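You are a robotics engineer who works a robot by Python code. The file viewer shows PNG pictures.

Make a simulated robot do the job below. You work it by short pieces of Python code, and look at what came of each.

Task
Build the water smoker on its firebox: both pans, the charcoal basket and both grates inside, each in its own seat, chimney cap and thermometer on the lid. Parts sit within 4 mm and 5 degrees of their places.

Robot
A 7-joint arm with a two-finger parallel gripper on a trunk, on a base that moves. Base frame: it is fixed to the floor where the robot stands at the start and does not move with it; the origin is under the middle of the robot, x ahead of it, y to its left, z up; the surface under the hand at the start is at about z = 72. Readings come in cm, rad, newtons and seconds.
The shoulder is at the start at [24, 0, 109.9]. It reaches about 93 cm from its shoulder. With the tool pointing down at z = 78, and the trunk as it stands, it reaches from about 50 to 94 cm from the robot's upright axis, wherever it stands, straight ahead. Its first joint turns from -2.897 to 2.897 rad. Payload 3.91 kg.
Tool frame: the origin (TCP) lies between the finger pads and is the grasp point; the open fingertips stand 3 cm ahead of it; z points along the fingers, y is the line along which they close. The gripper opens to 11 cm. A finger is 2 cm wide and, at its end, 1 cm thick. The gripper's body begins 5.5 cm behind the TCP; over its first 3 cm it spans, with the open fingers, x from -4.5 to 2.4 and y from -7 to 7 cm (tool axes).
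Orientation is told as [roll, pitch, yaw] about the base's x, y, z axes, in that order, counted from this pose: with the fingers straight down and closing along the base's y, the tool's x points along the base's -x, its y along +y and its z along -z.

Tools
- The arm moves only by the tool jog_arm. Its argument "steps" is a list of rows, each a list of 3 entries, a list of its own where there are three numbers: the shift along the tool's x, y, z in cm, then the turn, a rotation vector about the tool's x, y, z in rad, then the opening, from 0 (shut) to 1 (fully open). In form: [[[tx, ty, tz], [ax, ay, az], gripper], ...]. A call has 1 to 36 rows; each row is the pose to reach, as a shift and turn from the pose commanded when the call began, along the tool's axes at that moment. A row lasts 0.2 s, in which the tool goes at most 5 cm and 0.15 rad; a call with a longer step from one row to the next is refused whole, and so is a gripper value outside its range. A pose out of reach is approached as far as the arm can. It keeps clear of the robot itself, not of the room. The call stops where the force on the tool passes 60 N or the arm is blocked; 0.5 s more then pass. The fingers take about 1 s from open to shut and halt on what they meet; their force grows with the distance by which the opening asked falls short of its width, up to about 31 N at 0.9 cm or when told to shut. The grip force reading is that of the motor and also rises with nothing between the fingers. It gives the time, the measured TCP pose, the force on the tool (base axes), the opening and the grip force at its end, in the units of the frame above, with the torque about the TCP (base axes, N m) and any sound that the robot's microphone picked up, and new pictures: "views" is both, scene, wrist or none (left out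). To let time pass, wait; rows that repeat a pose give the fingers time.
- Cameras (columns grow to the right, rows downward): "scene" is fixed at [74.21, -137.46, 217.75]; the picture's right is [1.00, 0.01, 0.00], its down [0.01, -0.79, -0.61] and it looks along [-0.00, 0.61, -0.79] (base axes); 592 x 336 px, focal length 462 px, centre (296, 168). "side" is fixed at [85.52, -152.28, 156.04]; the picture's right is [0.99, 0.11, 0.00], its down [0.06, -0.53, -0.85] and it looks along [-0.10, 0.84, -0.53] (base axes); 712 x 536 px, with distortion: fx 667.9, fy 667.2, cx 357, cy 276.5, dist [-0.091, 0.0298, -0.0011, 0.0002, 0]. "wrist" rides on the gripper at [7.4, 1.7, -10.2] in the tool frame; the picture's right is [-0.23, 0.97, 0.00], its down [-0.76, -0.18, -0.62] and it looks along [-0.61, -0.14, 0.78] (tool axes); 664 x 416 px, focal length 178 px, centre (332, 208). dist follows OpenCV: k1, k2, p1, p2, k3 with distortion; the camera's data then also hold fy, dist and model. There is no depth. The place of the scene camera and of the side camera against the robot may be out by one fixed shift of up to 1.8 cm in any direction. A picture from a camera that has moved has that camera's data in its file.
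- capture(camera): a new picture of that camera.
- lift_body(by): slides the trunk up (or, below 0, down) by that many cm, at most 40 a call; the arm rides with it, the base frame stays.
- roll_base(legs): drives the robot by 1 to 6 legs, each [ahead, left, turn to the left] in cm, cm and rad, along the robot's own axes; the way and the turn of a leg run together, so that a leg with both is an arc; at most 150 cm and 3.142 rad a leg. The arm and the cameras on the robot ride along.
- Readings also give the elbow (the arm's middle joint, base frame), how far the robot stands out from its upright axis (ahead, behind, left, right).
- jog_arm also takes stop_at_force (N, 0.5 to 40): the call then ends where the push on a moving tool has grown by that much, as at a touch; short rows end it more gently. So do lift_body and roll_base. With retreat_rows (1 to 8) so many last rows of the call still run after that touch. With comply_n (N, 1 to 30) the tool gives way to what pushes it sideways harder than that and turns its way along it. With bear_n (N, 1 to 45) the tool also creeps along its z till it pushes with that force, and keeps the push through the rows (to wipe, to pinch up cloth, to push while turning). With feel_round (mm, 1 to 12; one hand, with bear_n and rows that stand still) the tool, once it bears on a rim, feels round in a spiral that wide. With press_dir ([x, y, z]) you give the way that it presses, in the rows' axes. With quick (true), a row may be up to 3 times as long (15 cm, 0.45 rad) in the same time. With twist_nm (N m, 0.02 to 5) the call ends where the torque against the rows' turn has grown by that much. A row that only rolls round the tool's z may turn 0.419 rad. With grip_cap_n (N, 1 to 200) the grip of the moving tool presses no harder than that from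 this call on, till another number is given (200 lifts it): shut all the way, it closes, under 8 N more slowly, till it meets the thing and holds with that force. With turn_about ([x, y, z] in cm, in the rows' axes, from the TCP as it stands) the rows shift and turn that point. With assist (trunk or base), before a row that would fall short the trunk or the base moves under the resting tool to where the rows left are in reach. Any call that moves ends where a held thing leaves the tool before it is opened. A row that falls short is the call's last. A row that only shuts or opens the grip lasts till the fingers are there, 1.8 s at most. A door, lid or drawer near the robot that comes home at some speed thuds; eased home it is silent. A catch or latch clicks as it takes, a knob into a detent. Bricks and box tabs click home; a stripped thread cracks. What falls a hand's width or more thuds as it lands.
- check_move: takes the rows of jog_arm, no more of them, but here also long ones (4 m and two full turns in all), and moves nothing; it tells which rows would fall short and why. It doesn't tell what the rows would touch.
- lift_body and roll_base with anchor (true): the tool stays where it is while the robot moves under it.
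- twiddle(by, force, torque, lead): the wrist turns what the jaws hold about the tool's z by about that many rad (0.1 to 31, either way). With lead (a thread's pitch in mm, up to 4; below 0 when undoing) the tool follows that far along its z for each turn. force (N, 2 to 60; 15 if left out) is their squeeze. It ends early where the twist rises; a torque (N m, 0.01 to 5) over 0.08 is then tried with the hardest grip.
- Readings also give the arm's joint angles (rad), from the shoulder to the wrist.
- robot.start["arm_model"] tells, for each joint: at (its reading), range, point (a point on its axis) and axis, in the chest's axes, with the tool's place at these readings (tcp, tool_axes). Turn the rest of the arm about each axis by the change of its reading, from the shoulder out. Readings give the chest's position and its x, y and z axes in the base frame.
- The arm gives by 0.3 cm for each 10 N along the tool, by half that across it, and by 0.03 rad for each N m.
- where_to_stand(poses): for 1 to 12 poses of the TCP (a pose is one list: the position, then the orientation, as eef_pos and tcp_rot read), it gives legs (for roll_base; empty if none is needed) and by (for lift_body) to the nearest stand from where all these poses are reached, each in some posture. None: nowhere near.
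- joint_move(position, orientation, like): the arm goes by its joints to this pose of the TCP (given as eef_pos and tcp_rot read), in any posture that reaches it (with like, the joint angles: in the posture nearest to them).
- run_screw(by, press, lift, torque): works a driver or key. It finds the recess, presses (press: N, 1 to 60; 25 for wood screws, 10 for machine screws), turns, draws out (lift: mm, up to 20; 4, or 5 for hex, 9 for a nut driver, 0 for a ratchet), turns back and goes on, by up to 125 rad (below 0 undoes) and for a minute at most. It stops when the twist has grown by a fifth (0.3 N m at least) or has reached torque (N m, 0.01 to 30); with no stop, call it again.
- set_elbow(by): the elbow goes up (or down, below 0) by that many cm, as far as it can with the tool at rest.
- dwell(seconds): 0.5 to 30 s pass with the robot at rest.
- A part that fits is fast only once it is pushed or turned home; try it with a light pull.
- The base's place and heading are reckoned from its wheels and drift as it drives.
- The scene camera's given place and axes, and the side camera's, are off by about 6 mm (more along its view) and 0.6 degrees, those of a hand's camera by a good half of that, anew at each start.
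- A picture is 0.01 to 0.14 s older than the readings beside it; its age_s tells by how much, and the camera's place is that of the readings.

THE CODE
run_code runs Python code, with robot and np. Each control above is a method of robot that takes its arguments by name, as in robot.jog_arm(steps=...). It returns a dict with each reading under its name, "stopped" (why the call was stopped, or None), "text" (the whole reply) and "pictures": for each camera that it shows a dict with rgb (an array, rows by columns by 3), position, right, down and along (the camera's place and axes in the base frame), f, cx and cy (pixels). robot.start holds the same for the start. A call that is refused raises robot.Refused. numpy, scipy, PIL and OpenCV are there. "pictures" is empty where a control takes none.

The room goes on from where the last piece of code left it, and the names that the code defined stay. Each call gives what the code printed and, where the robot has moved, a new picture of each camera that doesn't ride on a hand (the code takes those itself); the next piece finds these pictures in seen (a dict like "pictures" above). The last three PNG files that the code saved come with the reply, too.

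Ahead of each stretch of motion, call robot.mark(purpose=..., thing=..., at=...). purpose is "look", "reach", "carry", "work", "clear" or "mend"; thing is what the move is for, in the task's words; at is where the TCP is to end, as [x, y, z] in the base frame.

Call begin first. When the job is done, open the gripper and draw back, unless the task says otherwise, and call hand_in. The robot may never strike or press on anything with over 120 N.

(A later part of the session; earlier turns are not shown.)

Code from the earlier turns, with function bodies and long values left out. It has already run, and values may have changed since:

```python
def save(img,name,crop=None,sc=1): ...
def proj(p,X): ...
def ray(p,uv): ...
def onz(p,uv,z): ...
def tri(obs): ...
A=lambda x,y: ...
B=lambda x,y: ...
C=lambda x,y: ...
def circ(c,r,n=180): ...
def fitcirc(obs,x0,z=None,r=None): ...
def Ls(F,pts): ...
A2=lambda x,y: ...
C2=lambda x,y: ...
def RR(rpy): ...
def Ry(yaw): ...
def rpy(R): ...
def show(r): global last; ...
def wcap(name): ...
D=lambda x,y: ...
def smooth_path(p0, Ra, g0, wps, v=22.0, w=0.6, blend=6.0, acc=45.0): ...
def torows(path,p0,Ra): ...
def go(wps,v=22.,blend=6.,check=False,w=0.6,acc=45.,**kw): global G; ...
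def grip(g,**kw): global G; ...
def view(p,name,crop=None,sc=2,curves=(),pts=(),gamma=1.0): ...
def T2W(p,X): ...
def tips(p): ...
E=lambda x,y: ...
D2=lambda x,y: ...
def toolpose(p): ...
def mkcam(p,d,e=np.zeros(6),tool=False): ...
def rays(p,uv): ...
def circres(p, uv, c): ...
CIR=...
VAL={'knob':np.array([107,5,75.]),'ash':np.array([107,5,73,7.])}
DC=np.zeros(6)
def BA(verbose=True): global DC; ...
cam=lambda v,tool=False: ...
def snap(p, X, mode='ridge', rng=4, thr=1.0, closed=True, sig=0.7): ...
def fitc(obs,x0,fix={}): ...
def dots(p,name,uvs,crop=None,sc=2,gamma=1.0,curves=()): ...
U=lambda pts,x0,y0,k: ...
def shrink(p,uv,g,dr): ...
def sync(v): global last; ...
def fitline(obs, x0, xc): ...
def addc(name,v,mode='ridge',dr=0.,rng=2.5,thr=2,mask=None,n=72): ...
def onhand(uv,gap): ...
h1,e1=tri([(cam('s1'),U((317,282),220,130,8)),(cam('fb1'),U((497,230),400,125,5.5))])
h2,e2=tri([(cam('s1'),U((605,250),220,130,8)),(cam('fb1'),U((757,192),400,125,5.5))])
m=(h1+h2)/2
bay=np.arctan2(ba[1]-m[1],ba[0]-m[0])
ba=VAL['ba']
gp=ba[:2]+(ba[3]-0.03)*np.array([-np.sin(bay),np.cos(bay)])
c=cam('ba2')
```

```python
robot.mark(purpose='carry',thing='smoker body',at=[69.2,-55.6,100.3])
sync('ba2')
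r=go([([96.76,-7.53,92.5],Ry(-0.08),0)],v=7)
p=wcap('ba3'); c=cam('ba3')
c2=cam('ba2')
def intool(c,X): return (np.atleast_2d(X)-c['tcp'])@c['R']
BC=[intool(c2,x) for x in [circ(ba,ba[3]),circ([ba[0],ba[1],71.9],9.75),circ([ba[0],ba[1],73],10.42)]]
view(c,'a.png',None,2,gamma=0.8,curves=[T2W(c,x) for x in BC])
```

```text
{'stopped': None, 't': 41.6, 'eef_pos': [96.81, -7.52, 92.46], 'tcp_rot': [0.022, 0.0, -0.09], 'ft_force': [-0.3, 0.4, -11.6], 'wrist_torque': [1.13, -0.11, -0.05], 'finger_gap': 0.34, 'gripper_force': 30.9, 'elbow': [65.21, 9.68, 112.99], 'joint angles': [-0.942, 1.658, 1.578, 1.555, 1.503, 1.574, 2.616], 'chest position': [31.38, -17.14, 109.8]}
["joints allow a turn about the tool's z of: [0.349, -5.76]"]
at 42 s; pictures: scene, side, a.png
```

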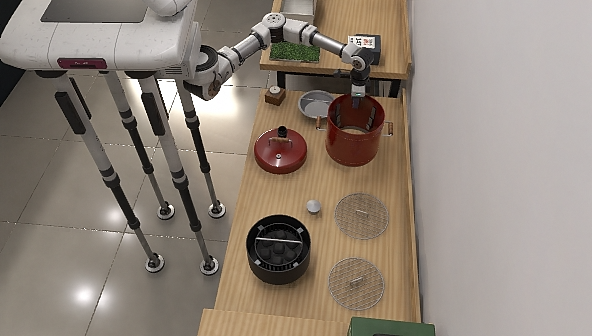

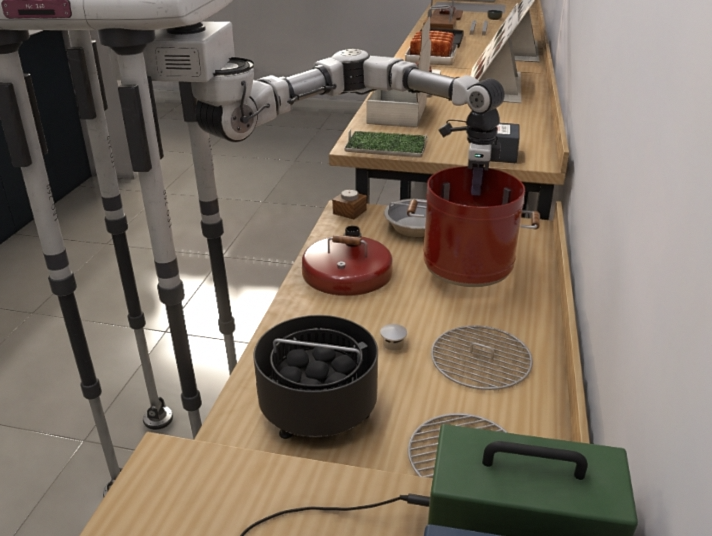

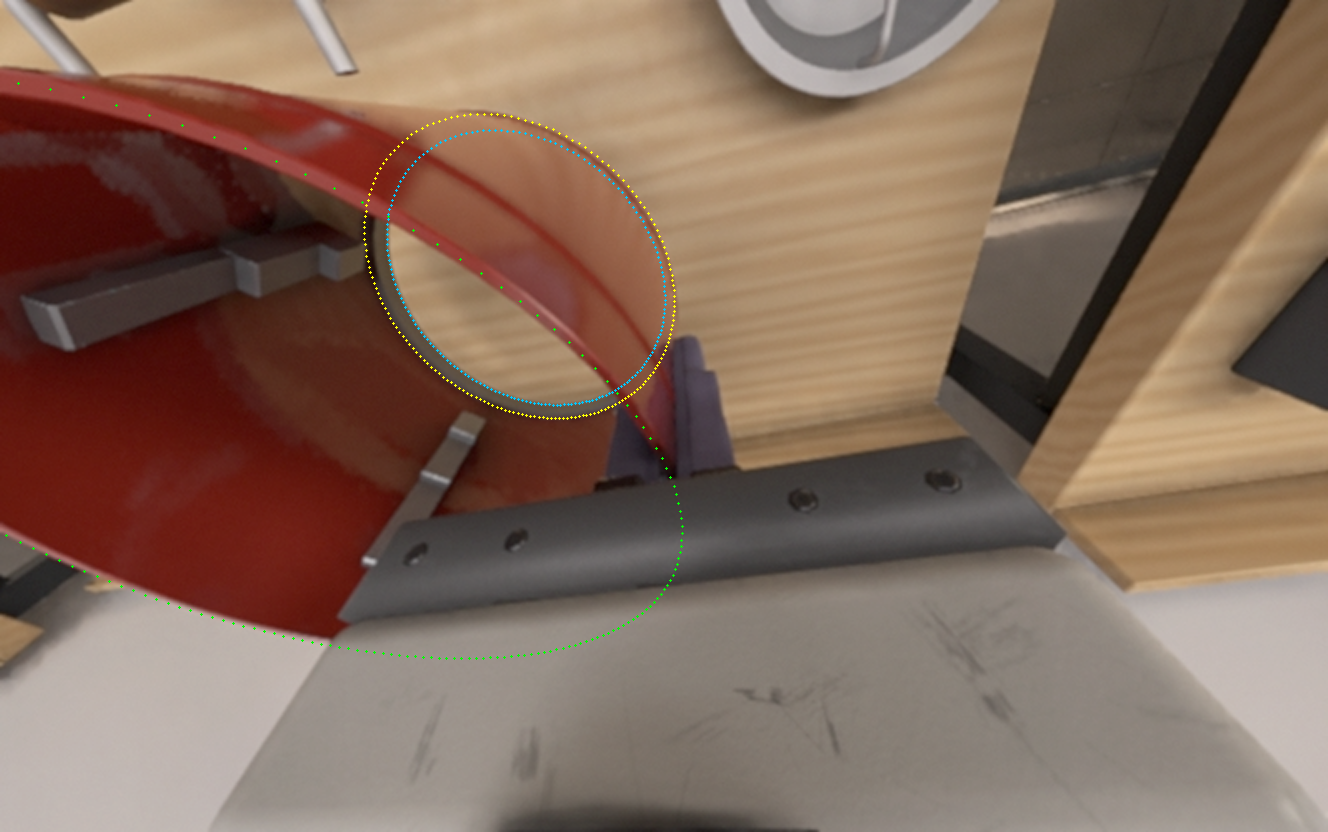

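```python
fb=VAL['fb'];off=c2['tcp']-ba[:3];Rb=c2['R'];print(off,rpy(Rb))
tg=fb[:2]+off[:2]
sync('ba3')
r=go([([96,-9,107.5],Rb,0),([tg[0],tg[1],107.5],Rb,0),([tg[0],tg[1],102.7],Rb,0)],v=15,acc=25,blend=6)
p=wcap('ba4'); c=cam('ba4')
view(c,'a.png',(140,30,380,230),5,gamma=0.8,curves=[T2W(c,x) for x in BC]+[circ(fb,fb[3])])
print('bottom centre',T2W(c,intool(c2,[ba[0],ba[1],71.8])),fb)
q=robot.capture(camera='side')['pictures']['side'];view(q,'b.png',(230,290,400,450),7,gamma=0.7)
```

```text
[ 0.83 10.23 -3.66] [-0.    0.   -0.08]
{'stopped': None, 't': 48.3, 'eef_pos': [69.31, -55.62, 103.75], 'tcp_rot': [-0.017, 0.005, -0.075], 'ft_force': [0.3, -0.8, -11.0], 'wrist_torque': [1.16, -0.08, -0.01], 'finger_gap': 0.34, 'gripper_force': 30.6, 'elbow': [75.0, -19.87, 122.34], 'joint angles': [-0.031, 1.909, 1.454, 1.833, 1.213, 1.573, 1.393], 'chest position': [31.49, -17.12, 109.89]}
["joints allow a turn about the tool's z of: [1.571, -4.363]"]
bottom centre [[ 68.43 -66.04  87.72]] [ 68.4  -65.82  85.17  10.27]
at 48 s; pictures: scene, side, a.png, b.png
```

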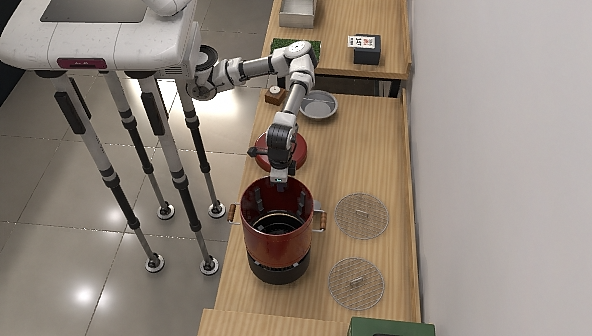

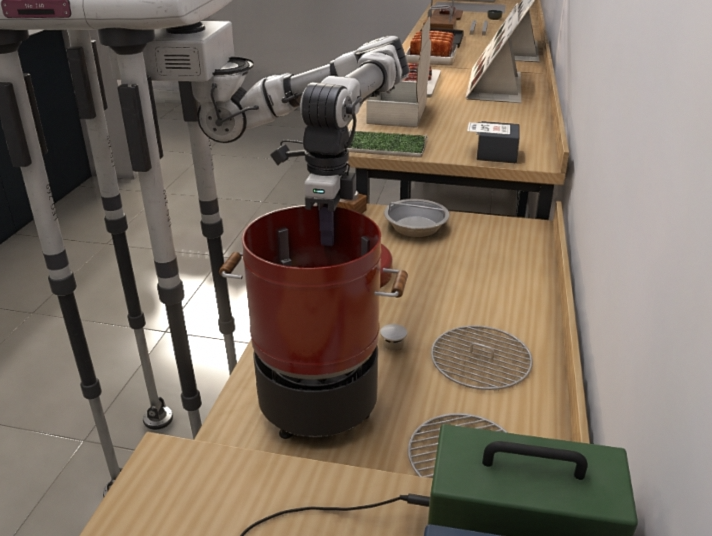

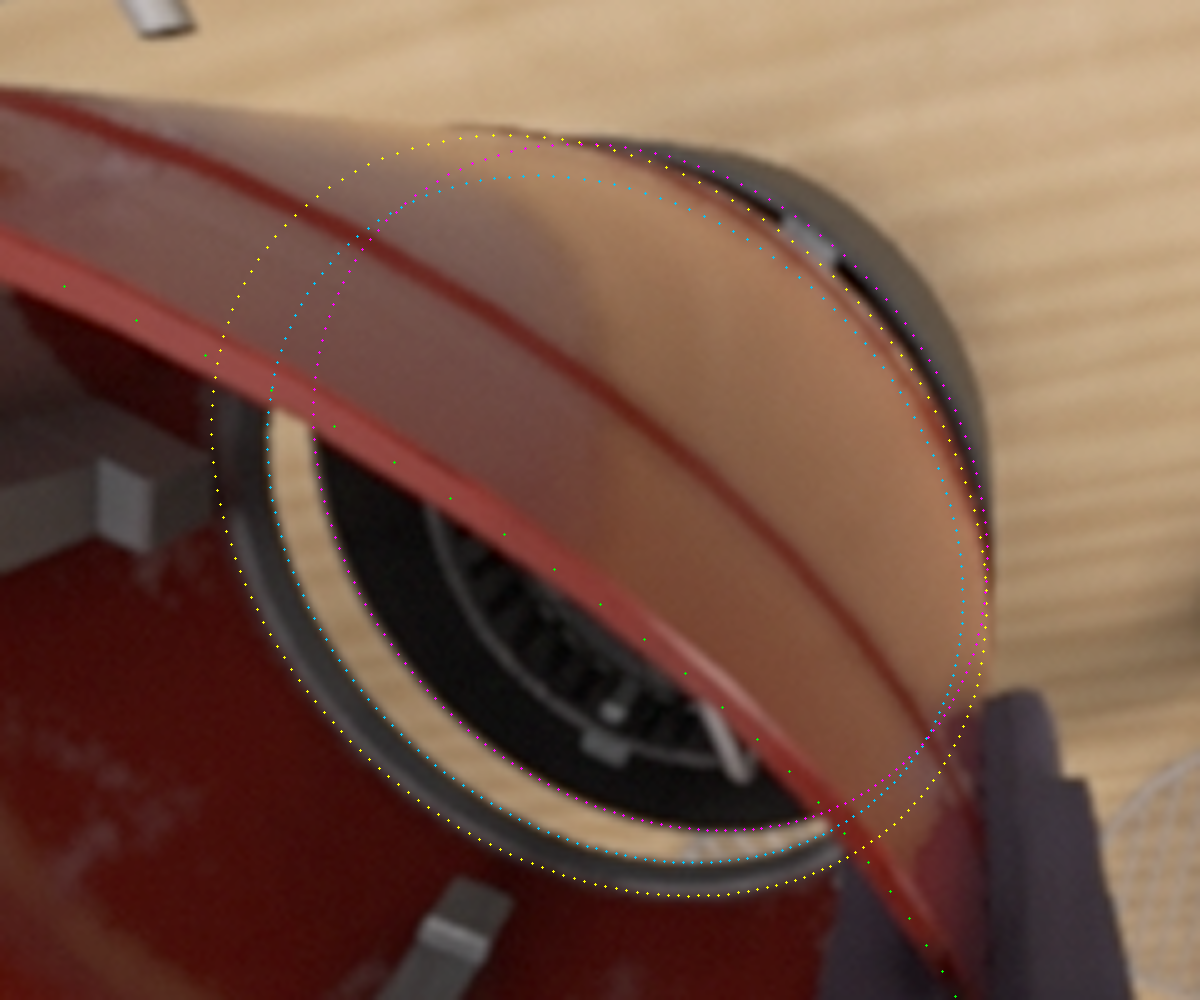

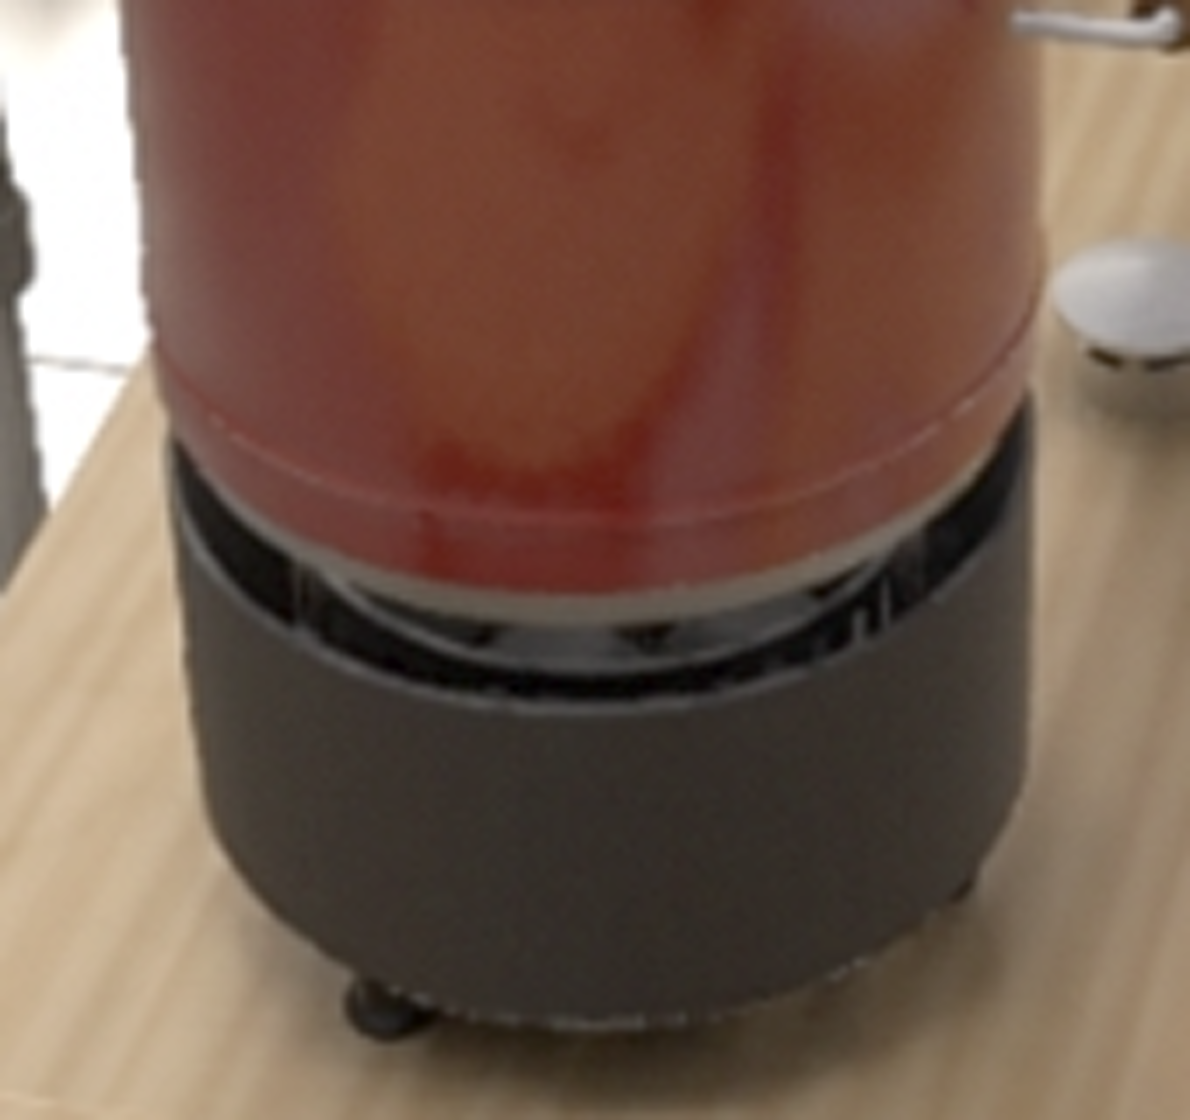

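```python
sync('ba4')
r=go([([tg[0],tg[1],101.9],Rb,0)],v=4,acc=15)
p=wcap('ba5'); c=cam('ba5')
view(c,'a.png',(140,30,380,230),5,gamma=0.8,curves=[T2W(c,x) for x in BC]+[circ(fb,fb[3])])
print('bottom centre',T2W(c,intool(c2,[ba[0],ba[1],71.8])),fb,rpy(c['R'])*100)
q=robot.capture(camera='side')['pictures']['side'];view(q,'b.png',(230,290,400,450),7,gamma=0.7)
```

```text
{'stopped': None, 't': 49.4, 'eef_pos': [69.25, -55.64, 101.85], 'tcp_rot': [-0.005, -0.001, -0.075], 'ft_force': [1.0, 0.8, -11.7], 'wrist_torque': [1.16, -0.12, 0.01], 'finger_gap': 0.34, 'gripper_force': 31.5, 'elbow': [75.32, -19.96, 121.72], 'joint angles': [-0.024, 1.894, 1.487, 1.848, 1.241, 1.555, 1.381], 'chest position': [31.49, -17.12, 109.89]}
["joints allow a turn about the tool's z of: [1.571, -4.363]"]
bottom centre [[ 68.47 -65.91  85.64]] [ 68.4  -65.82  85.17  10.27] [-0.39 -0.06 -7.43]
at 49 s; pictures: scene, side, a.png, b.png
```

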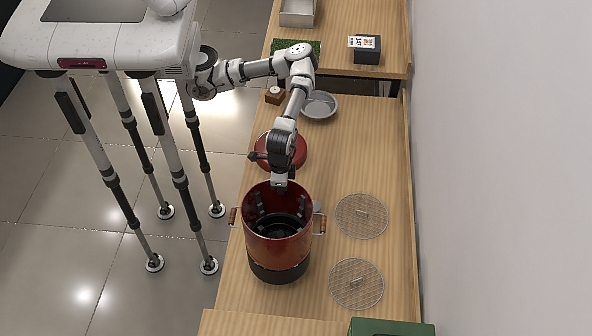

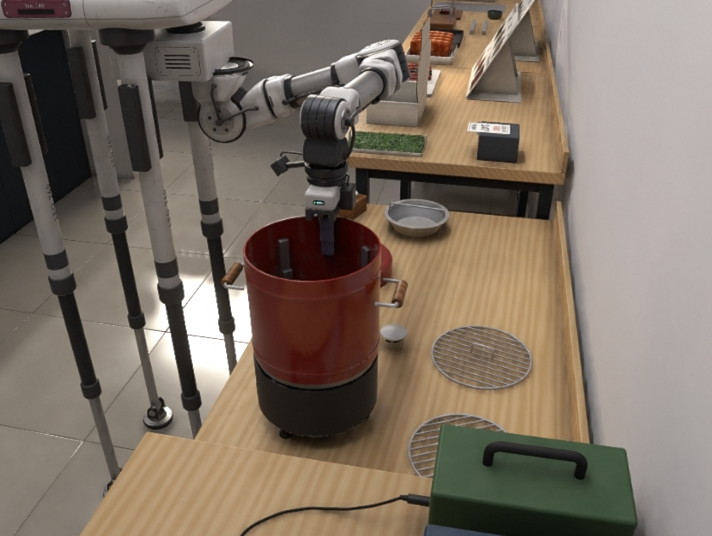

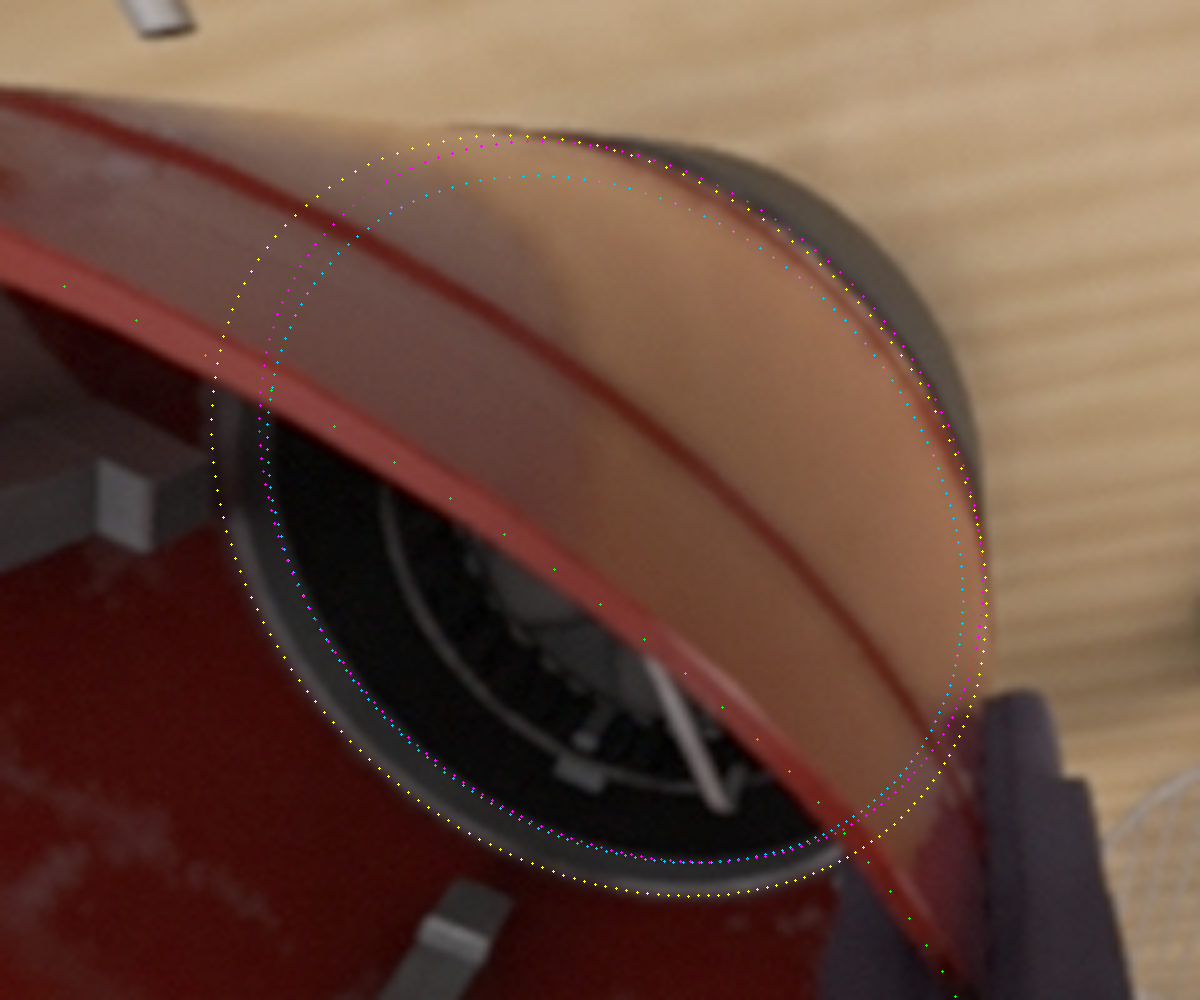

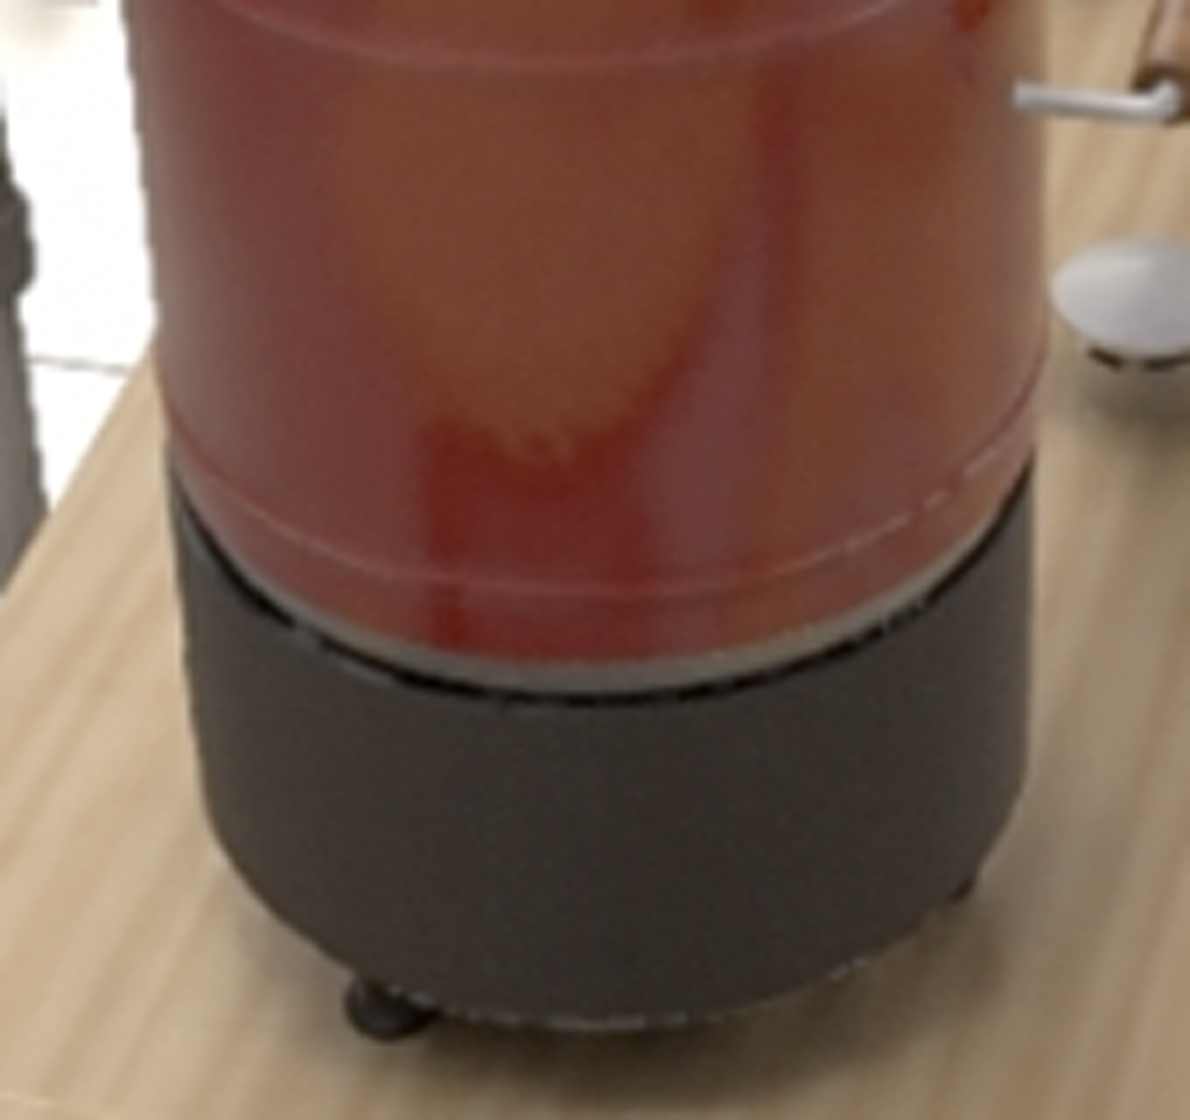

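```python
sync('ba5')
r=go([([tg[0],tg[1]+0.03,99.6],Rb,0)],v=2,acc=15,stop_at_force=11)
p=wcap('ba6'); c=cam('ba6')
view(c,'a.png',(140,30,380,230),5,gamma=0.8,curves=[T2W(c,x) for x in BC]+[circ(fb,fb[3])])
print('bottom centre',T2W(c,intool(c2,[ba[0],ba[1],71.8])),fb,rpy(c['R'])*100)
q=robot.capture(camera='side')['pictures']['side'];view(q,'b.png',(230,290,400,450),7,gamma=0.7)
```

```text
{'stopped': "stopped in row 7: the force on the tool changed by as much as was asked; the commanded pose now lies on the row's line, as far along as the tool got", 't': 51.4, 'eef_pos': [69.32, -55.49, 100.38], 'tcp_rot': [-0.009, 0.0, -0.075], 'ft_force': [0.3, -1.2, -7.2], 'wrist_torque': [1.0, 0.01, 0.02], 'finger_gap': 0.34, 'gripper_force': 31.0, 'elbow': [75.31, -19.63, 120.8], 'joint angles': [-0.028, 1.874, 1.506, 1.862, 1.264, 1.534, 1.375], 'chest position': [31.47, -17.11, 109.89]}
["joints allow a turn about the tool's z of: [1.571, -4.363]", "stopped in row 7: the force on the tool changed by as much as was asked; the commanded pose now lies on the row's line, as far along as the tool got"]
bottom centre [[ 68.5  -65.87  84.25]] [ 68.4  -65.82  85.17  10.27] [-0.87  0.12 -7.42]
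at 51 s; pictures: scene, side, a.png, b.png
```

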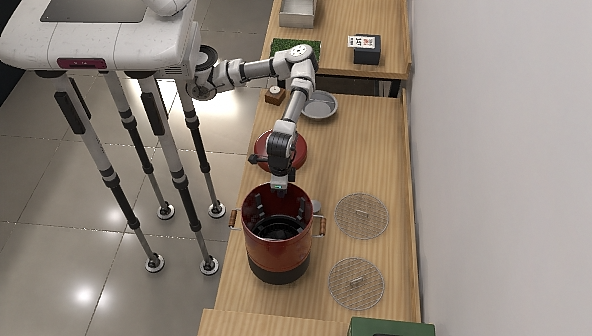

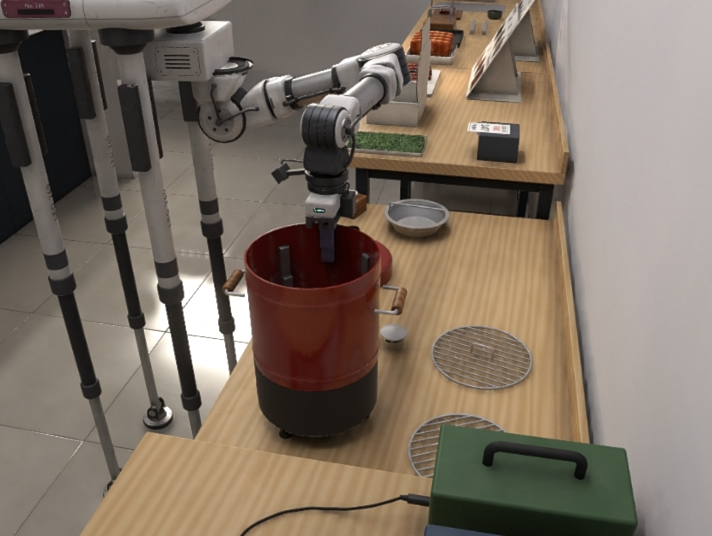

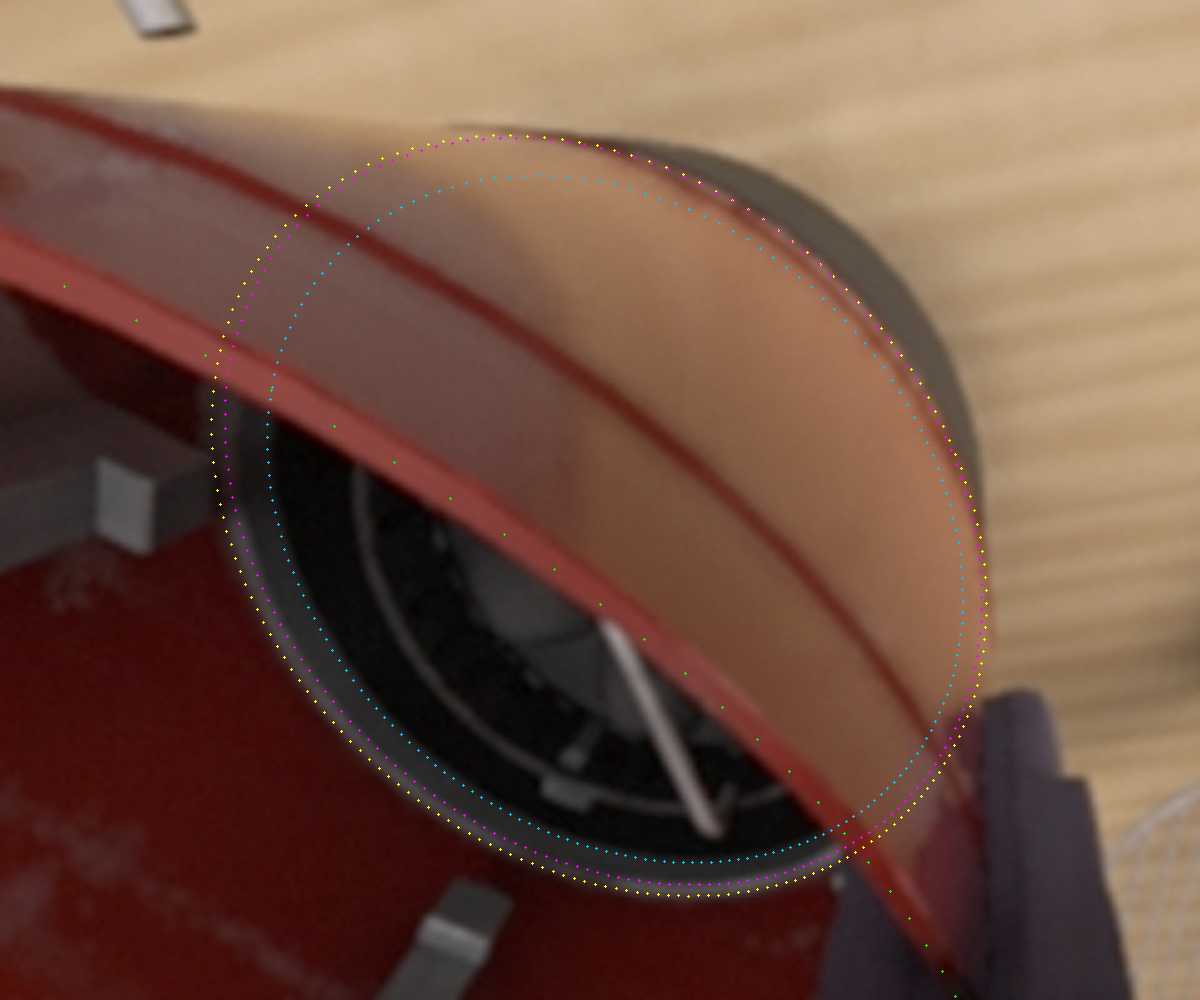

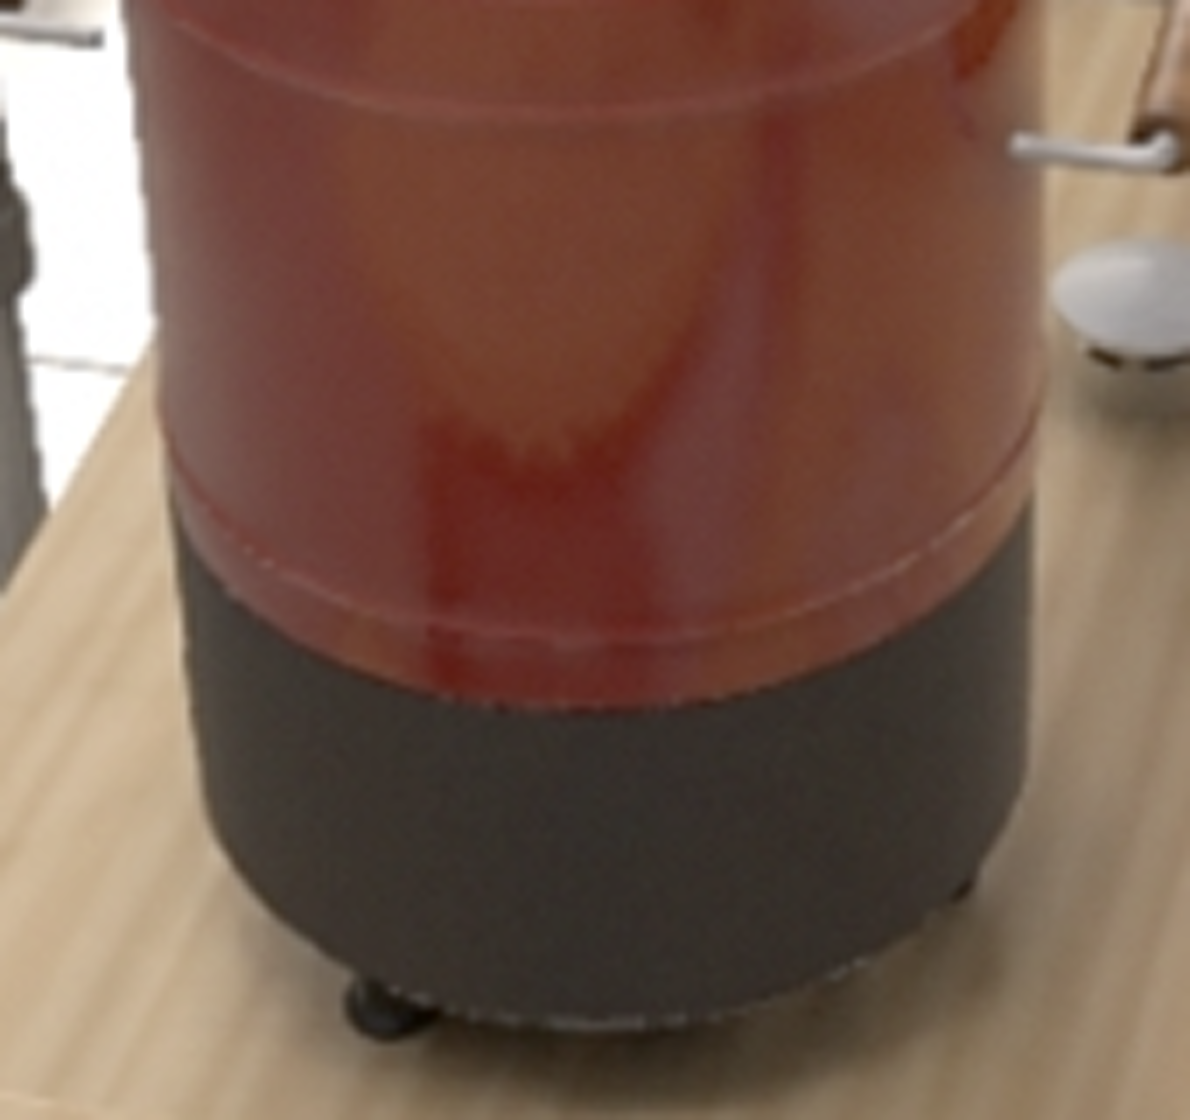

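```python
robot.mark(purpose='clear',thing='smoker body',at=[69.3,-55.5,110])
grip(0.3)
wcap('ba7')
VAL['wp']=np.array([83.1,7.3,75.4,8.8])
g,e=fitc([(cam('s1'),U([(702,222),(883,175),(812,98),(772,301)],0,0,2)),(cam('ba1'),U([(700,3),(730,52),(805,96),(880,70),(950,5)],0,0,2))],VAL['wp']);VAL['wp']=g;print(g)
for v in ['s1','ba1','ba2','ba3']: addc('wp',v,[1,0,-1],0,thr=4,n=120)
BA(False);wp=VAL['wp'];print(wp)
c=cam('s1');a,b_=onz(c,(405,62),77.4),onz(c,(392.5,143),77.4)
u1,_=snap(c,a+np.outer(np.linspace(0.1,.9,12),b_-a),'ridge',3,closed=False)
WO=[('s1',u1),('fb1',U([(1240,270),(1280,225),(1320,181)],0,0,2)),('ba1',U([(850,5),(846,35)],0,0,2))]
b,e=fitline([(cam(v),u) for v,u in WO],[7.4,77.4,-0.1],wp[0]);print(b.tolist(),e)
d=np.array([np.cos(b[2]),np.sin(b[2]),0]);bar=np.array([wp[0],b[0],b[1]])+np.outer(np.linspace(-7,7,30),d)
view(cam('s1'),'a.png',(340,40,455,160),8,curves=[circ(wp,wp[3]),bar])
view(cam('fb1'),'b.png',(555,30,664,160),8,curves=[circ(wp,wp[3]),bar])
go([([69.3,-55.5,111],Ry(-0.08),0.3),([73,-40,111],None,.3),([wp[0],wp[1],92],Ry(b[2]),0.3),([wp[0],wp[1],78.5],Ry(b[2]),0.3)],check=True)
```

```text
{'stopped': None, 't': 53.3, 'eef_pos': [69.17, -55.46, 100.48], 'tcp_rot': [0.0, -0.001, -0.076], 'ft_force': [0.4, 0.3, 0.1], 'wrist_torque': [0.02, 0.02, -0.01], 'finger_gap': 3.32, 'gripper_force': 0.0, 'elbow': [75.64, -19.9, 120.73], 'joint angles': [-0.026, 1.876, 1.51, 1.861, 1.26, 1.541, 1.377], 'chest position': [31.44, -17.07, 109.91]}
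['mean force: [-0.14, 0.01, -0.9]', "joints allow a turn about the tool's z of: [1.571, -4.363]"]
[83.07  7.1  76.07  8.68]
wp s1 120 [83.03  7.   76.42  8.68] 0.13
wp ba1 38 [83.1   7.02 75.9   8.68] 0.12
wp ba2 30 [83.14  7.28 75.42  8.68] 0.19
wp ba3 35 [83.16  7.17 75.93  8.68] 0.11
[83.07  7.13 75.9   8.74]
[7.131133432608975, 77.95404682438794, -0.18452352461325972] 0.8915462761985997
24 every row is in reach
at 53 s; pictures: scene, side, a.png, b.png
```

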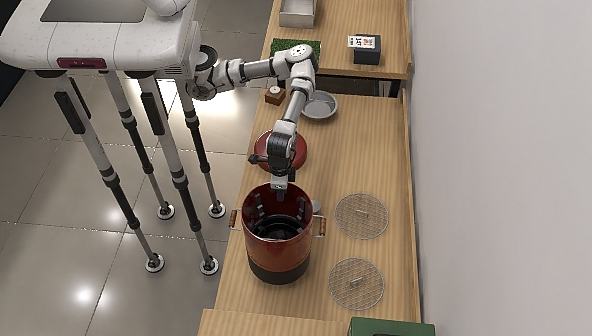

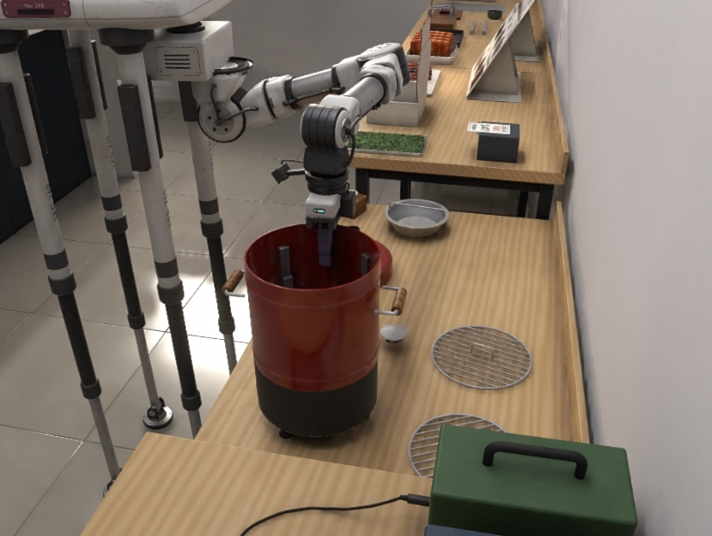

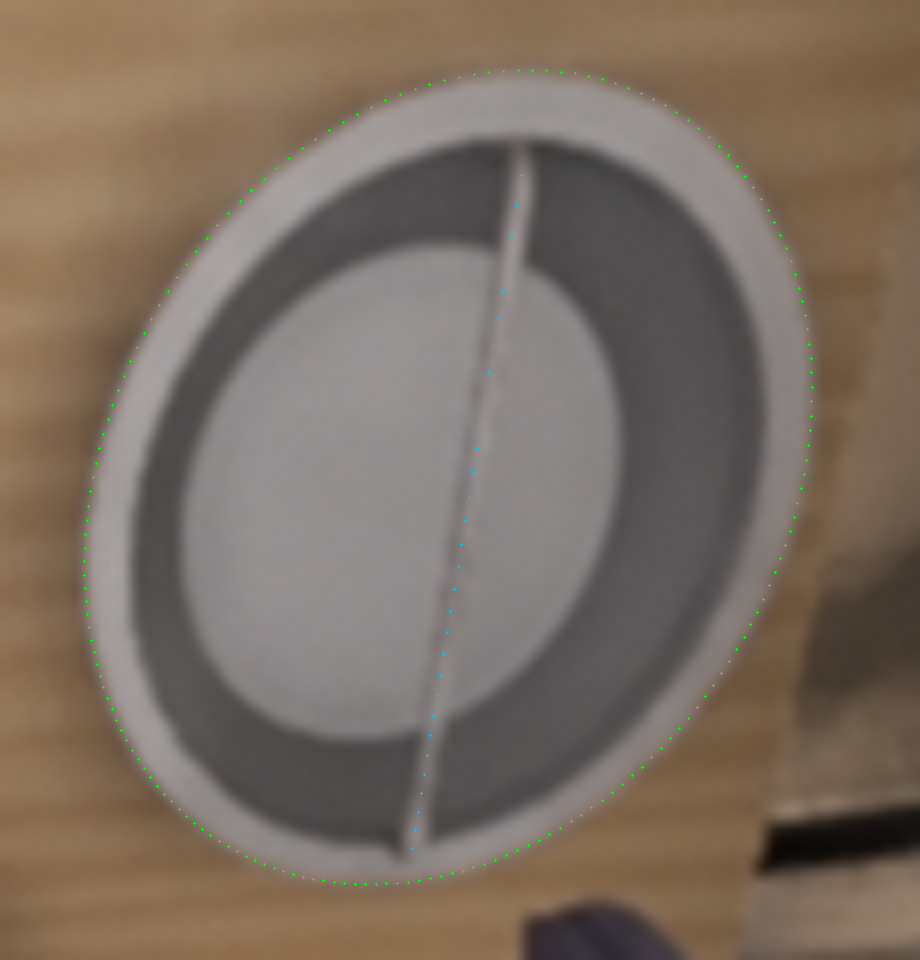

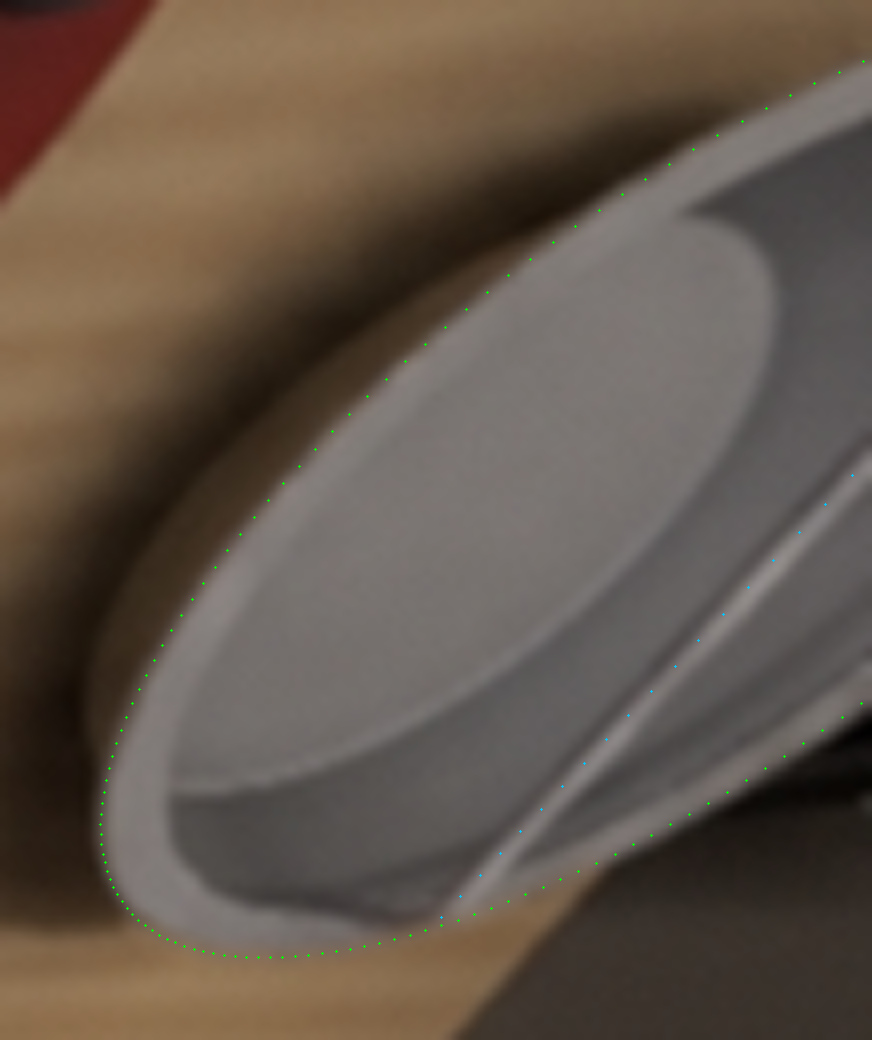

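```python
sync('ba7')
go([([69.2,-55.5,112],Ry(-0.08),0.3),([73,-40,112],None,.3),([wp[0],wp[1],94],Ry(-.24),0.3),([wp[0],wp[1],78.5],Ry(-.24),0.3)],check=True)
robot.mark(purpose='reach',thing='water pan',at=[wp[0],wp[1],79.3])
r=go([([69.2,-55.5,113],Ry(-0.08),0.3),([73,-42,112],None,.3),([wp[0],wp[1],94],Ry(b[2]),0.3),([wp[0],wp[1],85],Ry(b[2]),0.3)],blend=4.5)
p=wcap('wp1'); c=cam('wp1')
addc('wp','wp1',[1,0,-1],0,thr=4,n=120,rng=4);BA(False);wp=VAL['wp'];print(wp)
view(cam('wp1'),'a.png',(230,40,440,240),5,curves=[circ(wp,wp[3]),bar])
```

```text
24 every row is in reach
{'stopped': None, 't': 58.2, 'eef_pos': [83.21, 6.94, 84.88], 'tcp_rot': [0.001, 0.006, -0.185], 'ft_force': [0.3, -0.2, -1.0], 'wrist_torque': [-0.01, -0.01, 0.0], 'finger_gap': 3.32, 'gripper_force': 0.1, 'elbow': [49.07, 17.95, 106.17], 'joint angles': [-1.457, 1.463, 1.611, 1.864, 1.686, 1.571, 2.918], 'chest position': [31.44, -17.07, 109.94]}
["joints allow a turn about the tool's z of: [0.0, -5.934]"]
wp wp1 96 [83.11  7.09 75.94  8.74] 0.11
[83.08  7.11 75.96  8.73]
at 58 s; pictures: scene, side, a.png
```

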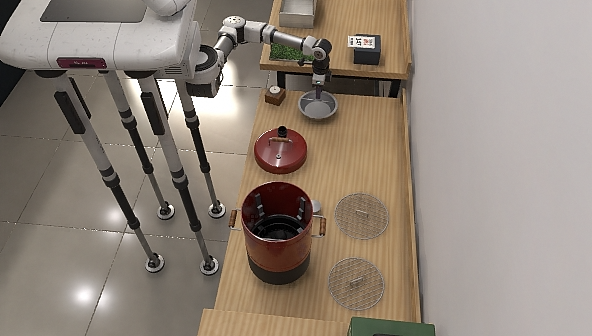

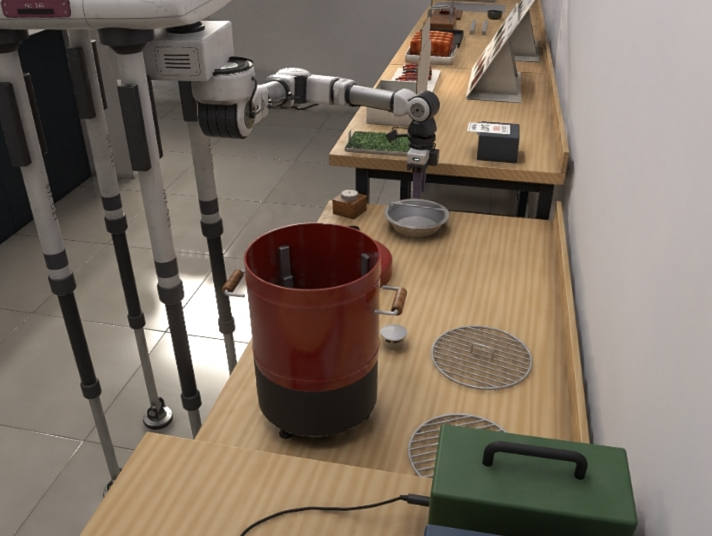

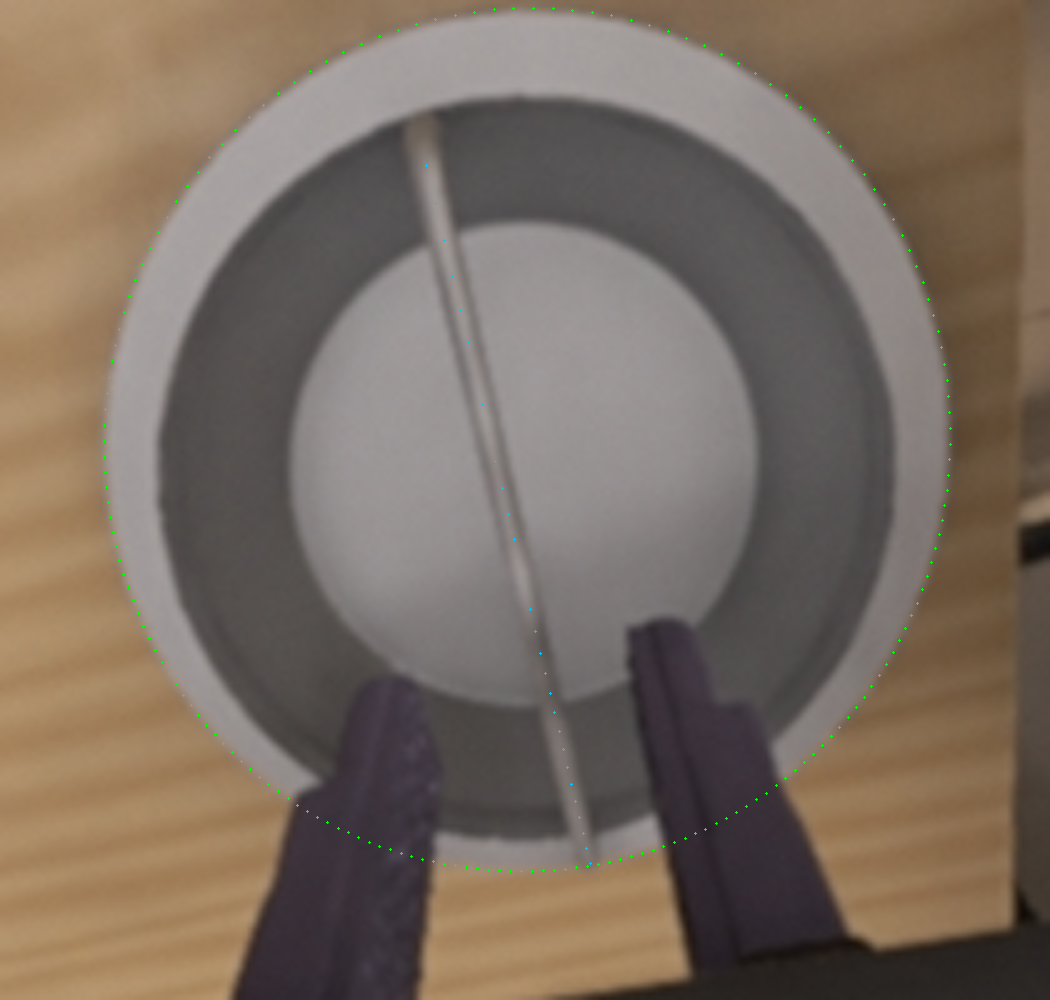

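```python
sync('wp1')
r=go([([wp[0],wp[1],79.6],Ry(b[2]),0.22)],v=10)
r=grip(0)
p=wcap('wp2');addc('wp','wp2',[1,0,-1],0,thr=4,n=120,rng=4);BA(False);wp=VAL['wp'];c=cam('wp2');print(wp,intool(c,wp[:3]));sync('wp2')
WPP=[([wp[0],wp[1]-1,88],None,0),([74,-38,115],Ry(-0.1),0),([68.45,-65.8,115],Ry(-0.08),0),([68.45,-65.8,108],None,0)]
go(WPP,check=True,blend=3)
```

```text
{'stopped': None, 't': 59.3, 'eef_pos': [83.09, 6.96, 79.65], 'tcp_rot': [0.003, -0.003, -0.185], 'ft_force': [-0.3, 0.3, 0.9], 'wrist_torque': [-0.01, 0.03, 0.0], 'finger_gap': 2.54, 'gripper_force': 0.0, 'elbow': [48.67, 17.43, 102.92], 'joint angles': [-1.464, 1.389, 1.691, 1.845, 1.782, 1.503, 2.929], 'chest position': [31.25, -17.23, 110.0]}
["joints allow a turn about the tool's z of: [0.0, -6.109]"]
{'stopped': None, 't': 60.0, 'eef_pos': [83.1, 6.99, 79.65], 'tcp_rot': [-0.001, -0.002, -0.186], 'ft_force': [0.5, 0.3, 0.5], 'wrist_torque': [0.01, -0.06, 0.03], 'finger_gap': 0.42, 'gripper_force': 31.1, 'elbow': [48.67, 17.43, 102.92], 'joint angles': [-1.466, 1.389, 1.689, 1.843, 1.778, 1.503, 2.932], 'chest position': [31.25, -17.22, 110.0]}
['mean force: [0.17, 0.07, 0.05]', "joints allow a turn about the tool's z of: [0.0, -6.109]"]
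wp wp2 93 [83.14  6.98 75.99  8.73] 0.12
[83.09  7.07 76.02  8.71] [[-0.04 -0.01  3.57]]
25 every row is in reach
at 60 s; pictures: scene, side
```

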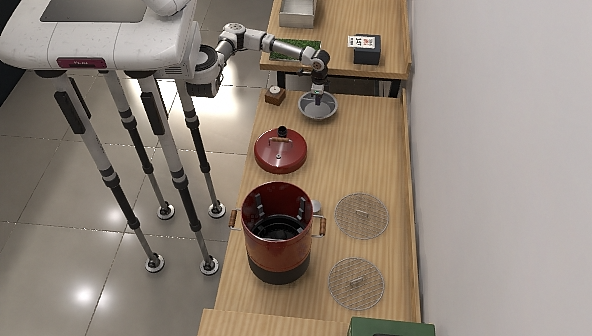

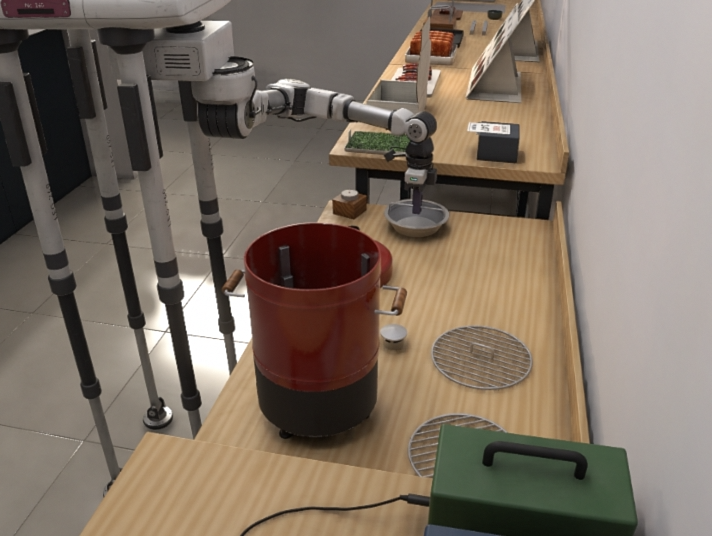

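```python
robot.mark(purpose='carry',thing='water pan',at=[68.45,-65.8,96])
WPP[-1]=([68.45,-65.8,108.5],None,0)
r=go(WPP,blend=3,v=20)
p=wcap('wp3');c=cam('wp3')
VAL['bt']=np.array([68.5,-65.8,104.0,10.27])
g=np.r_[T2W(c,[-.04,0,3.57])[0],wp[3]]
view(c,'a.png',(130,0,540,280),3.2,curves=[circ(g,g[3]),circ(VAL['bt'],10.27)])
```

```text
{'stopped': None, 't': 65.9, 'eef_pos': [68.49, -65.9, 108.37], 'tcp_rot': [-0.003, -0.005, -0.085], 'ft_force': [1.0, 0.0, -2.7], 'wrist_torque': [0.02, 0.04, 0.03], 'finger_gap': 0.41, 'gripper_force': 31.1, 'elbow': [72.24, -30.18, 123.56], 'joint angles': [0.293, 1.95, 1.497, 1.442, 1.204, 1.684, 1.452], 'chest position': [31.26, -17.23, 109.95]}
["joints allow a turn about the tool's z of: [1.571, -4.538]"]
at 66 s; pictures: scene, side, a.png
```

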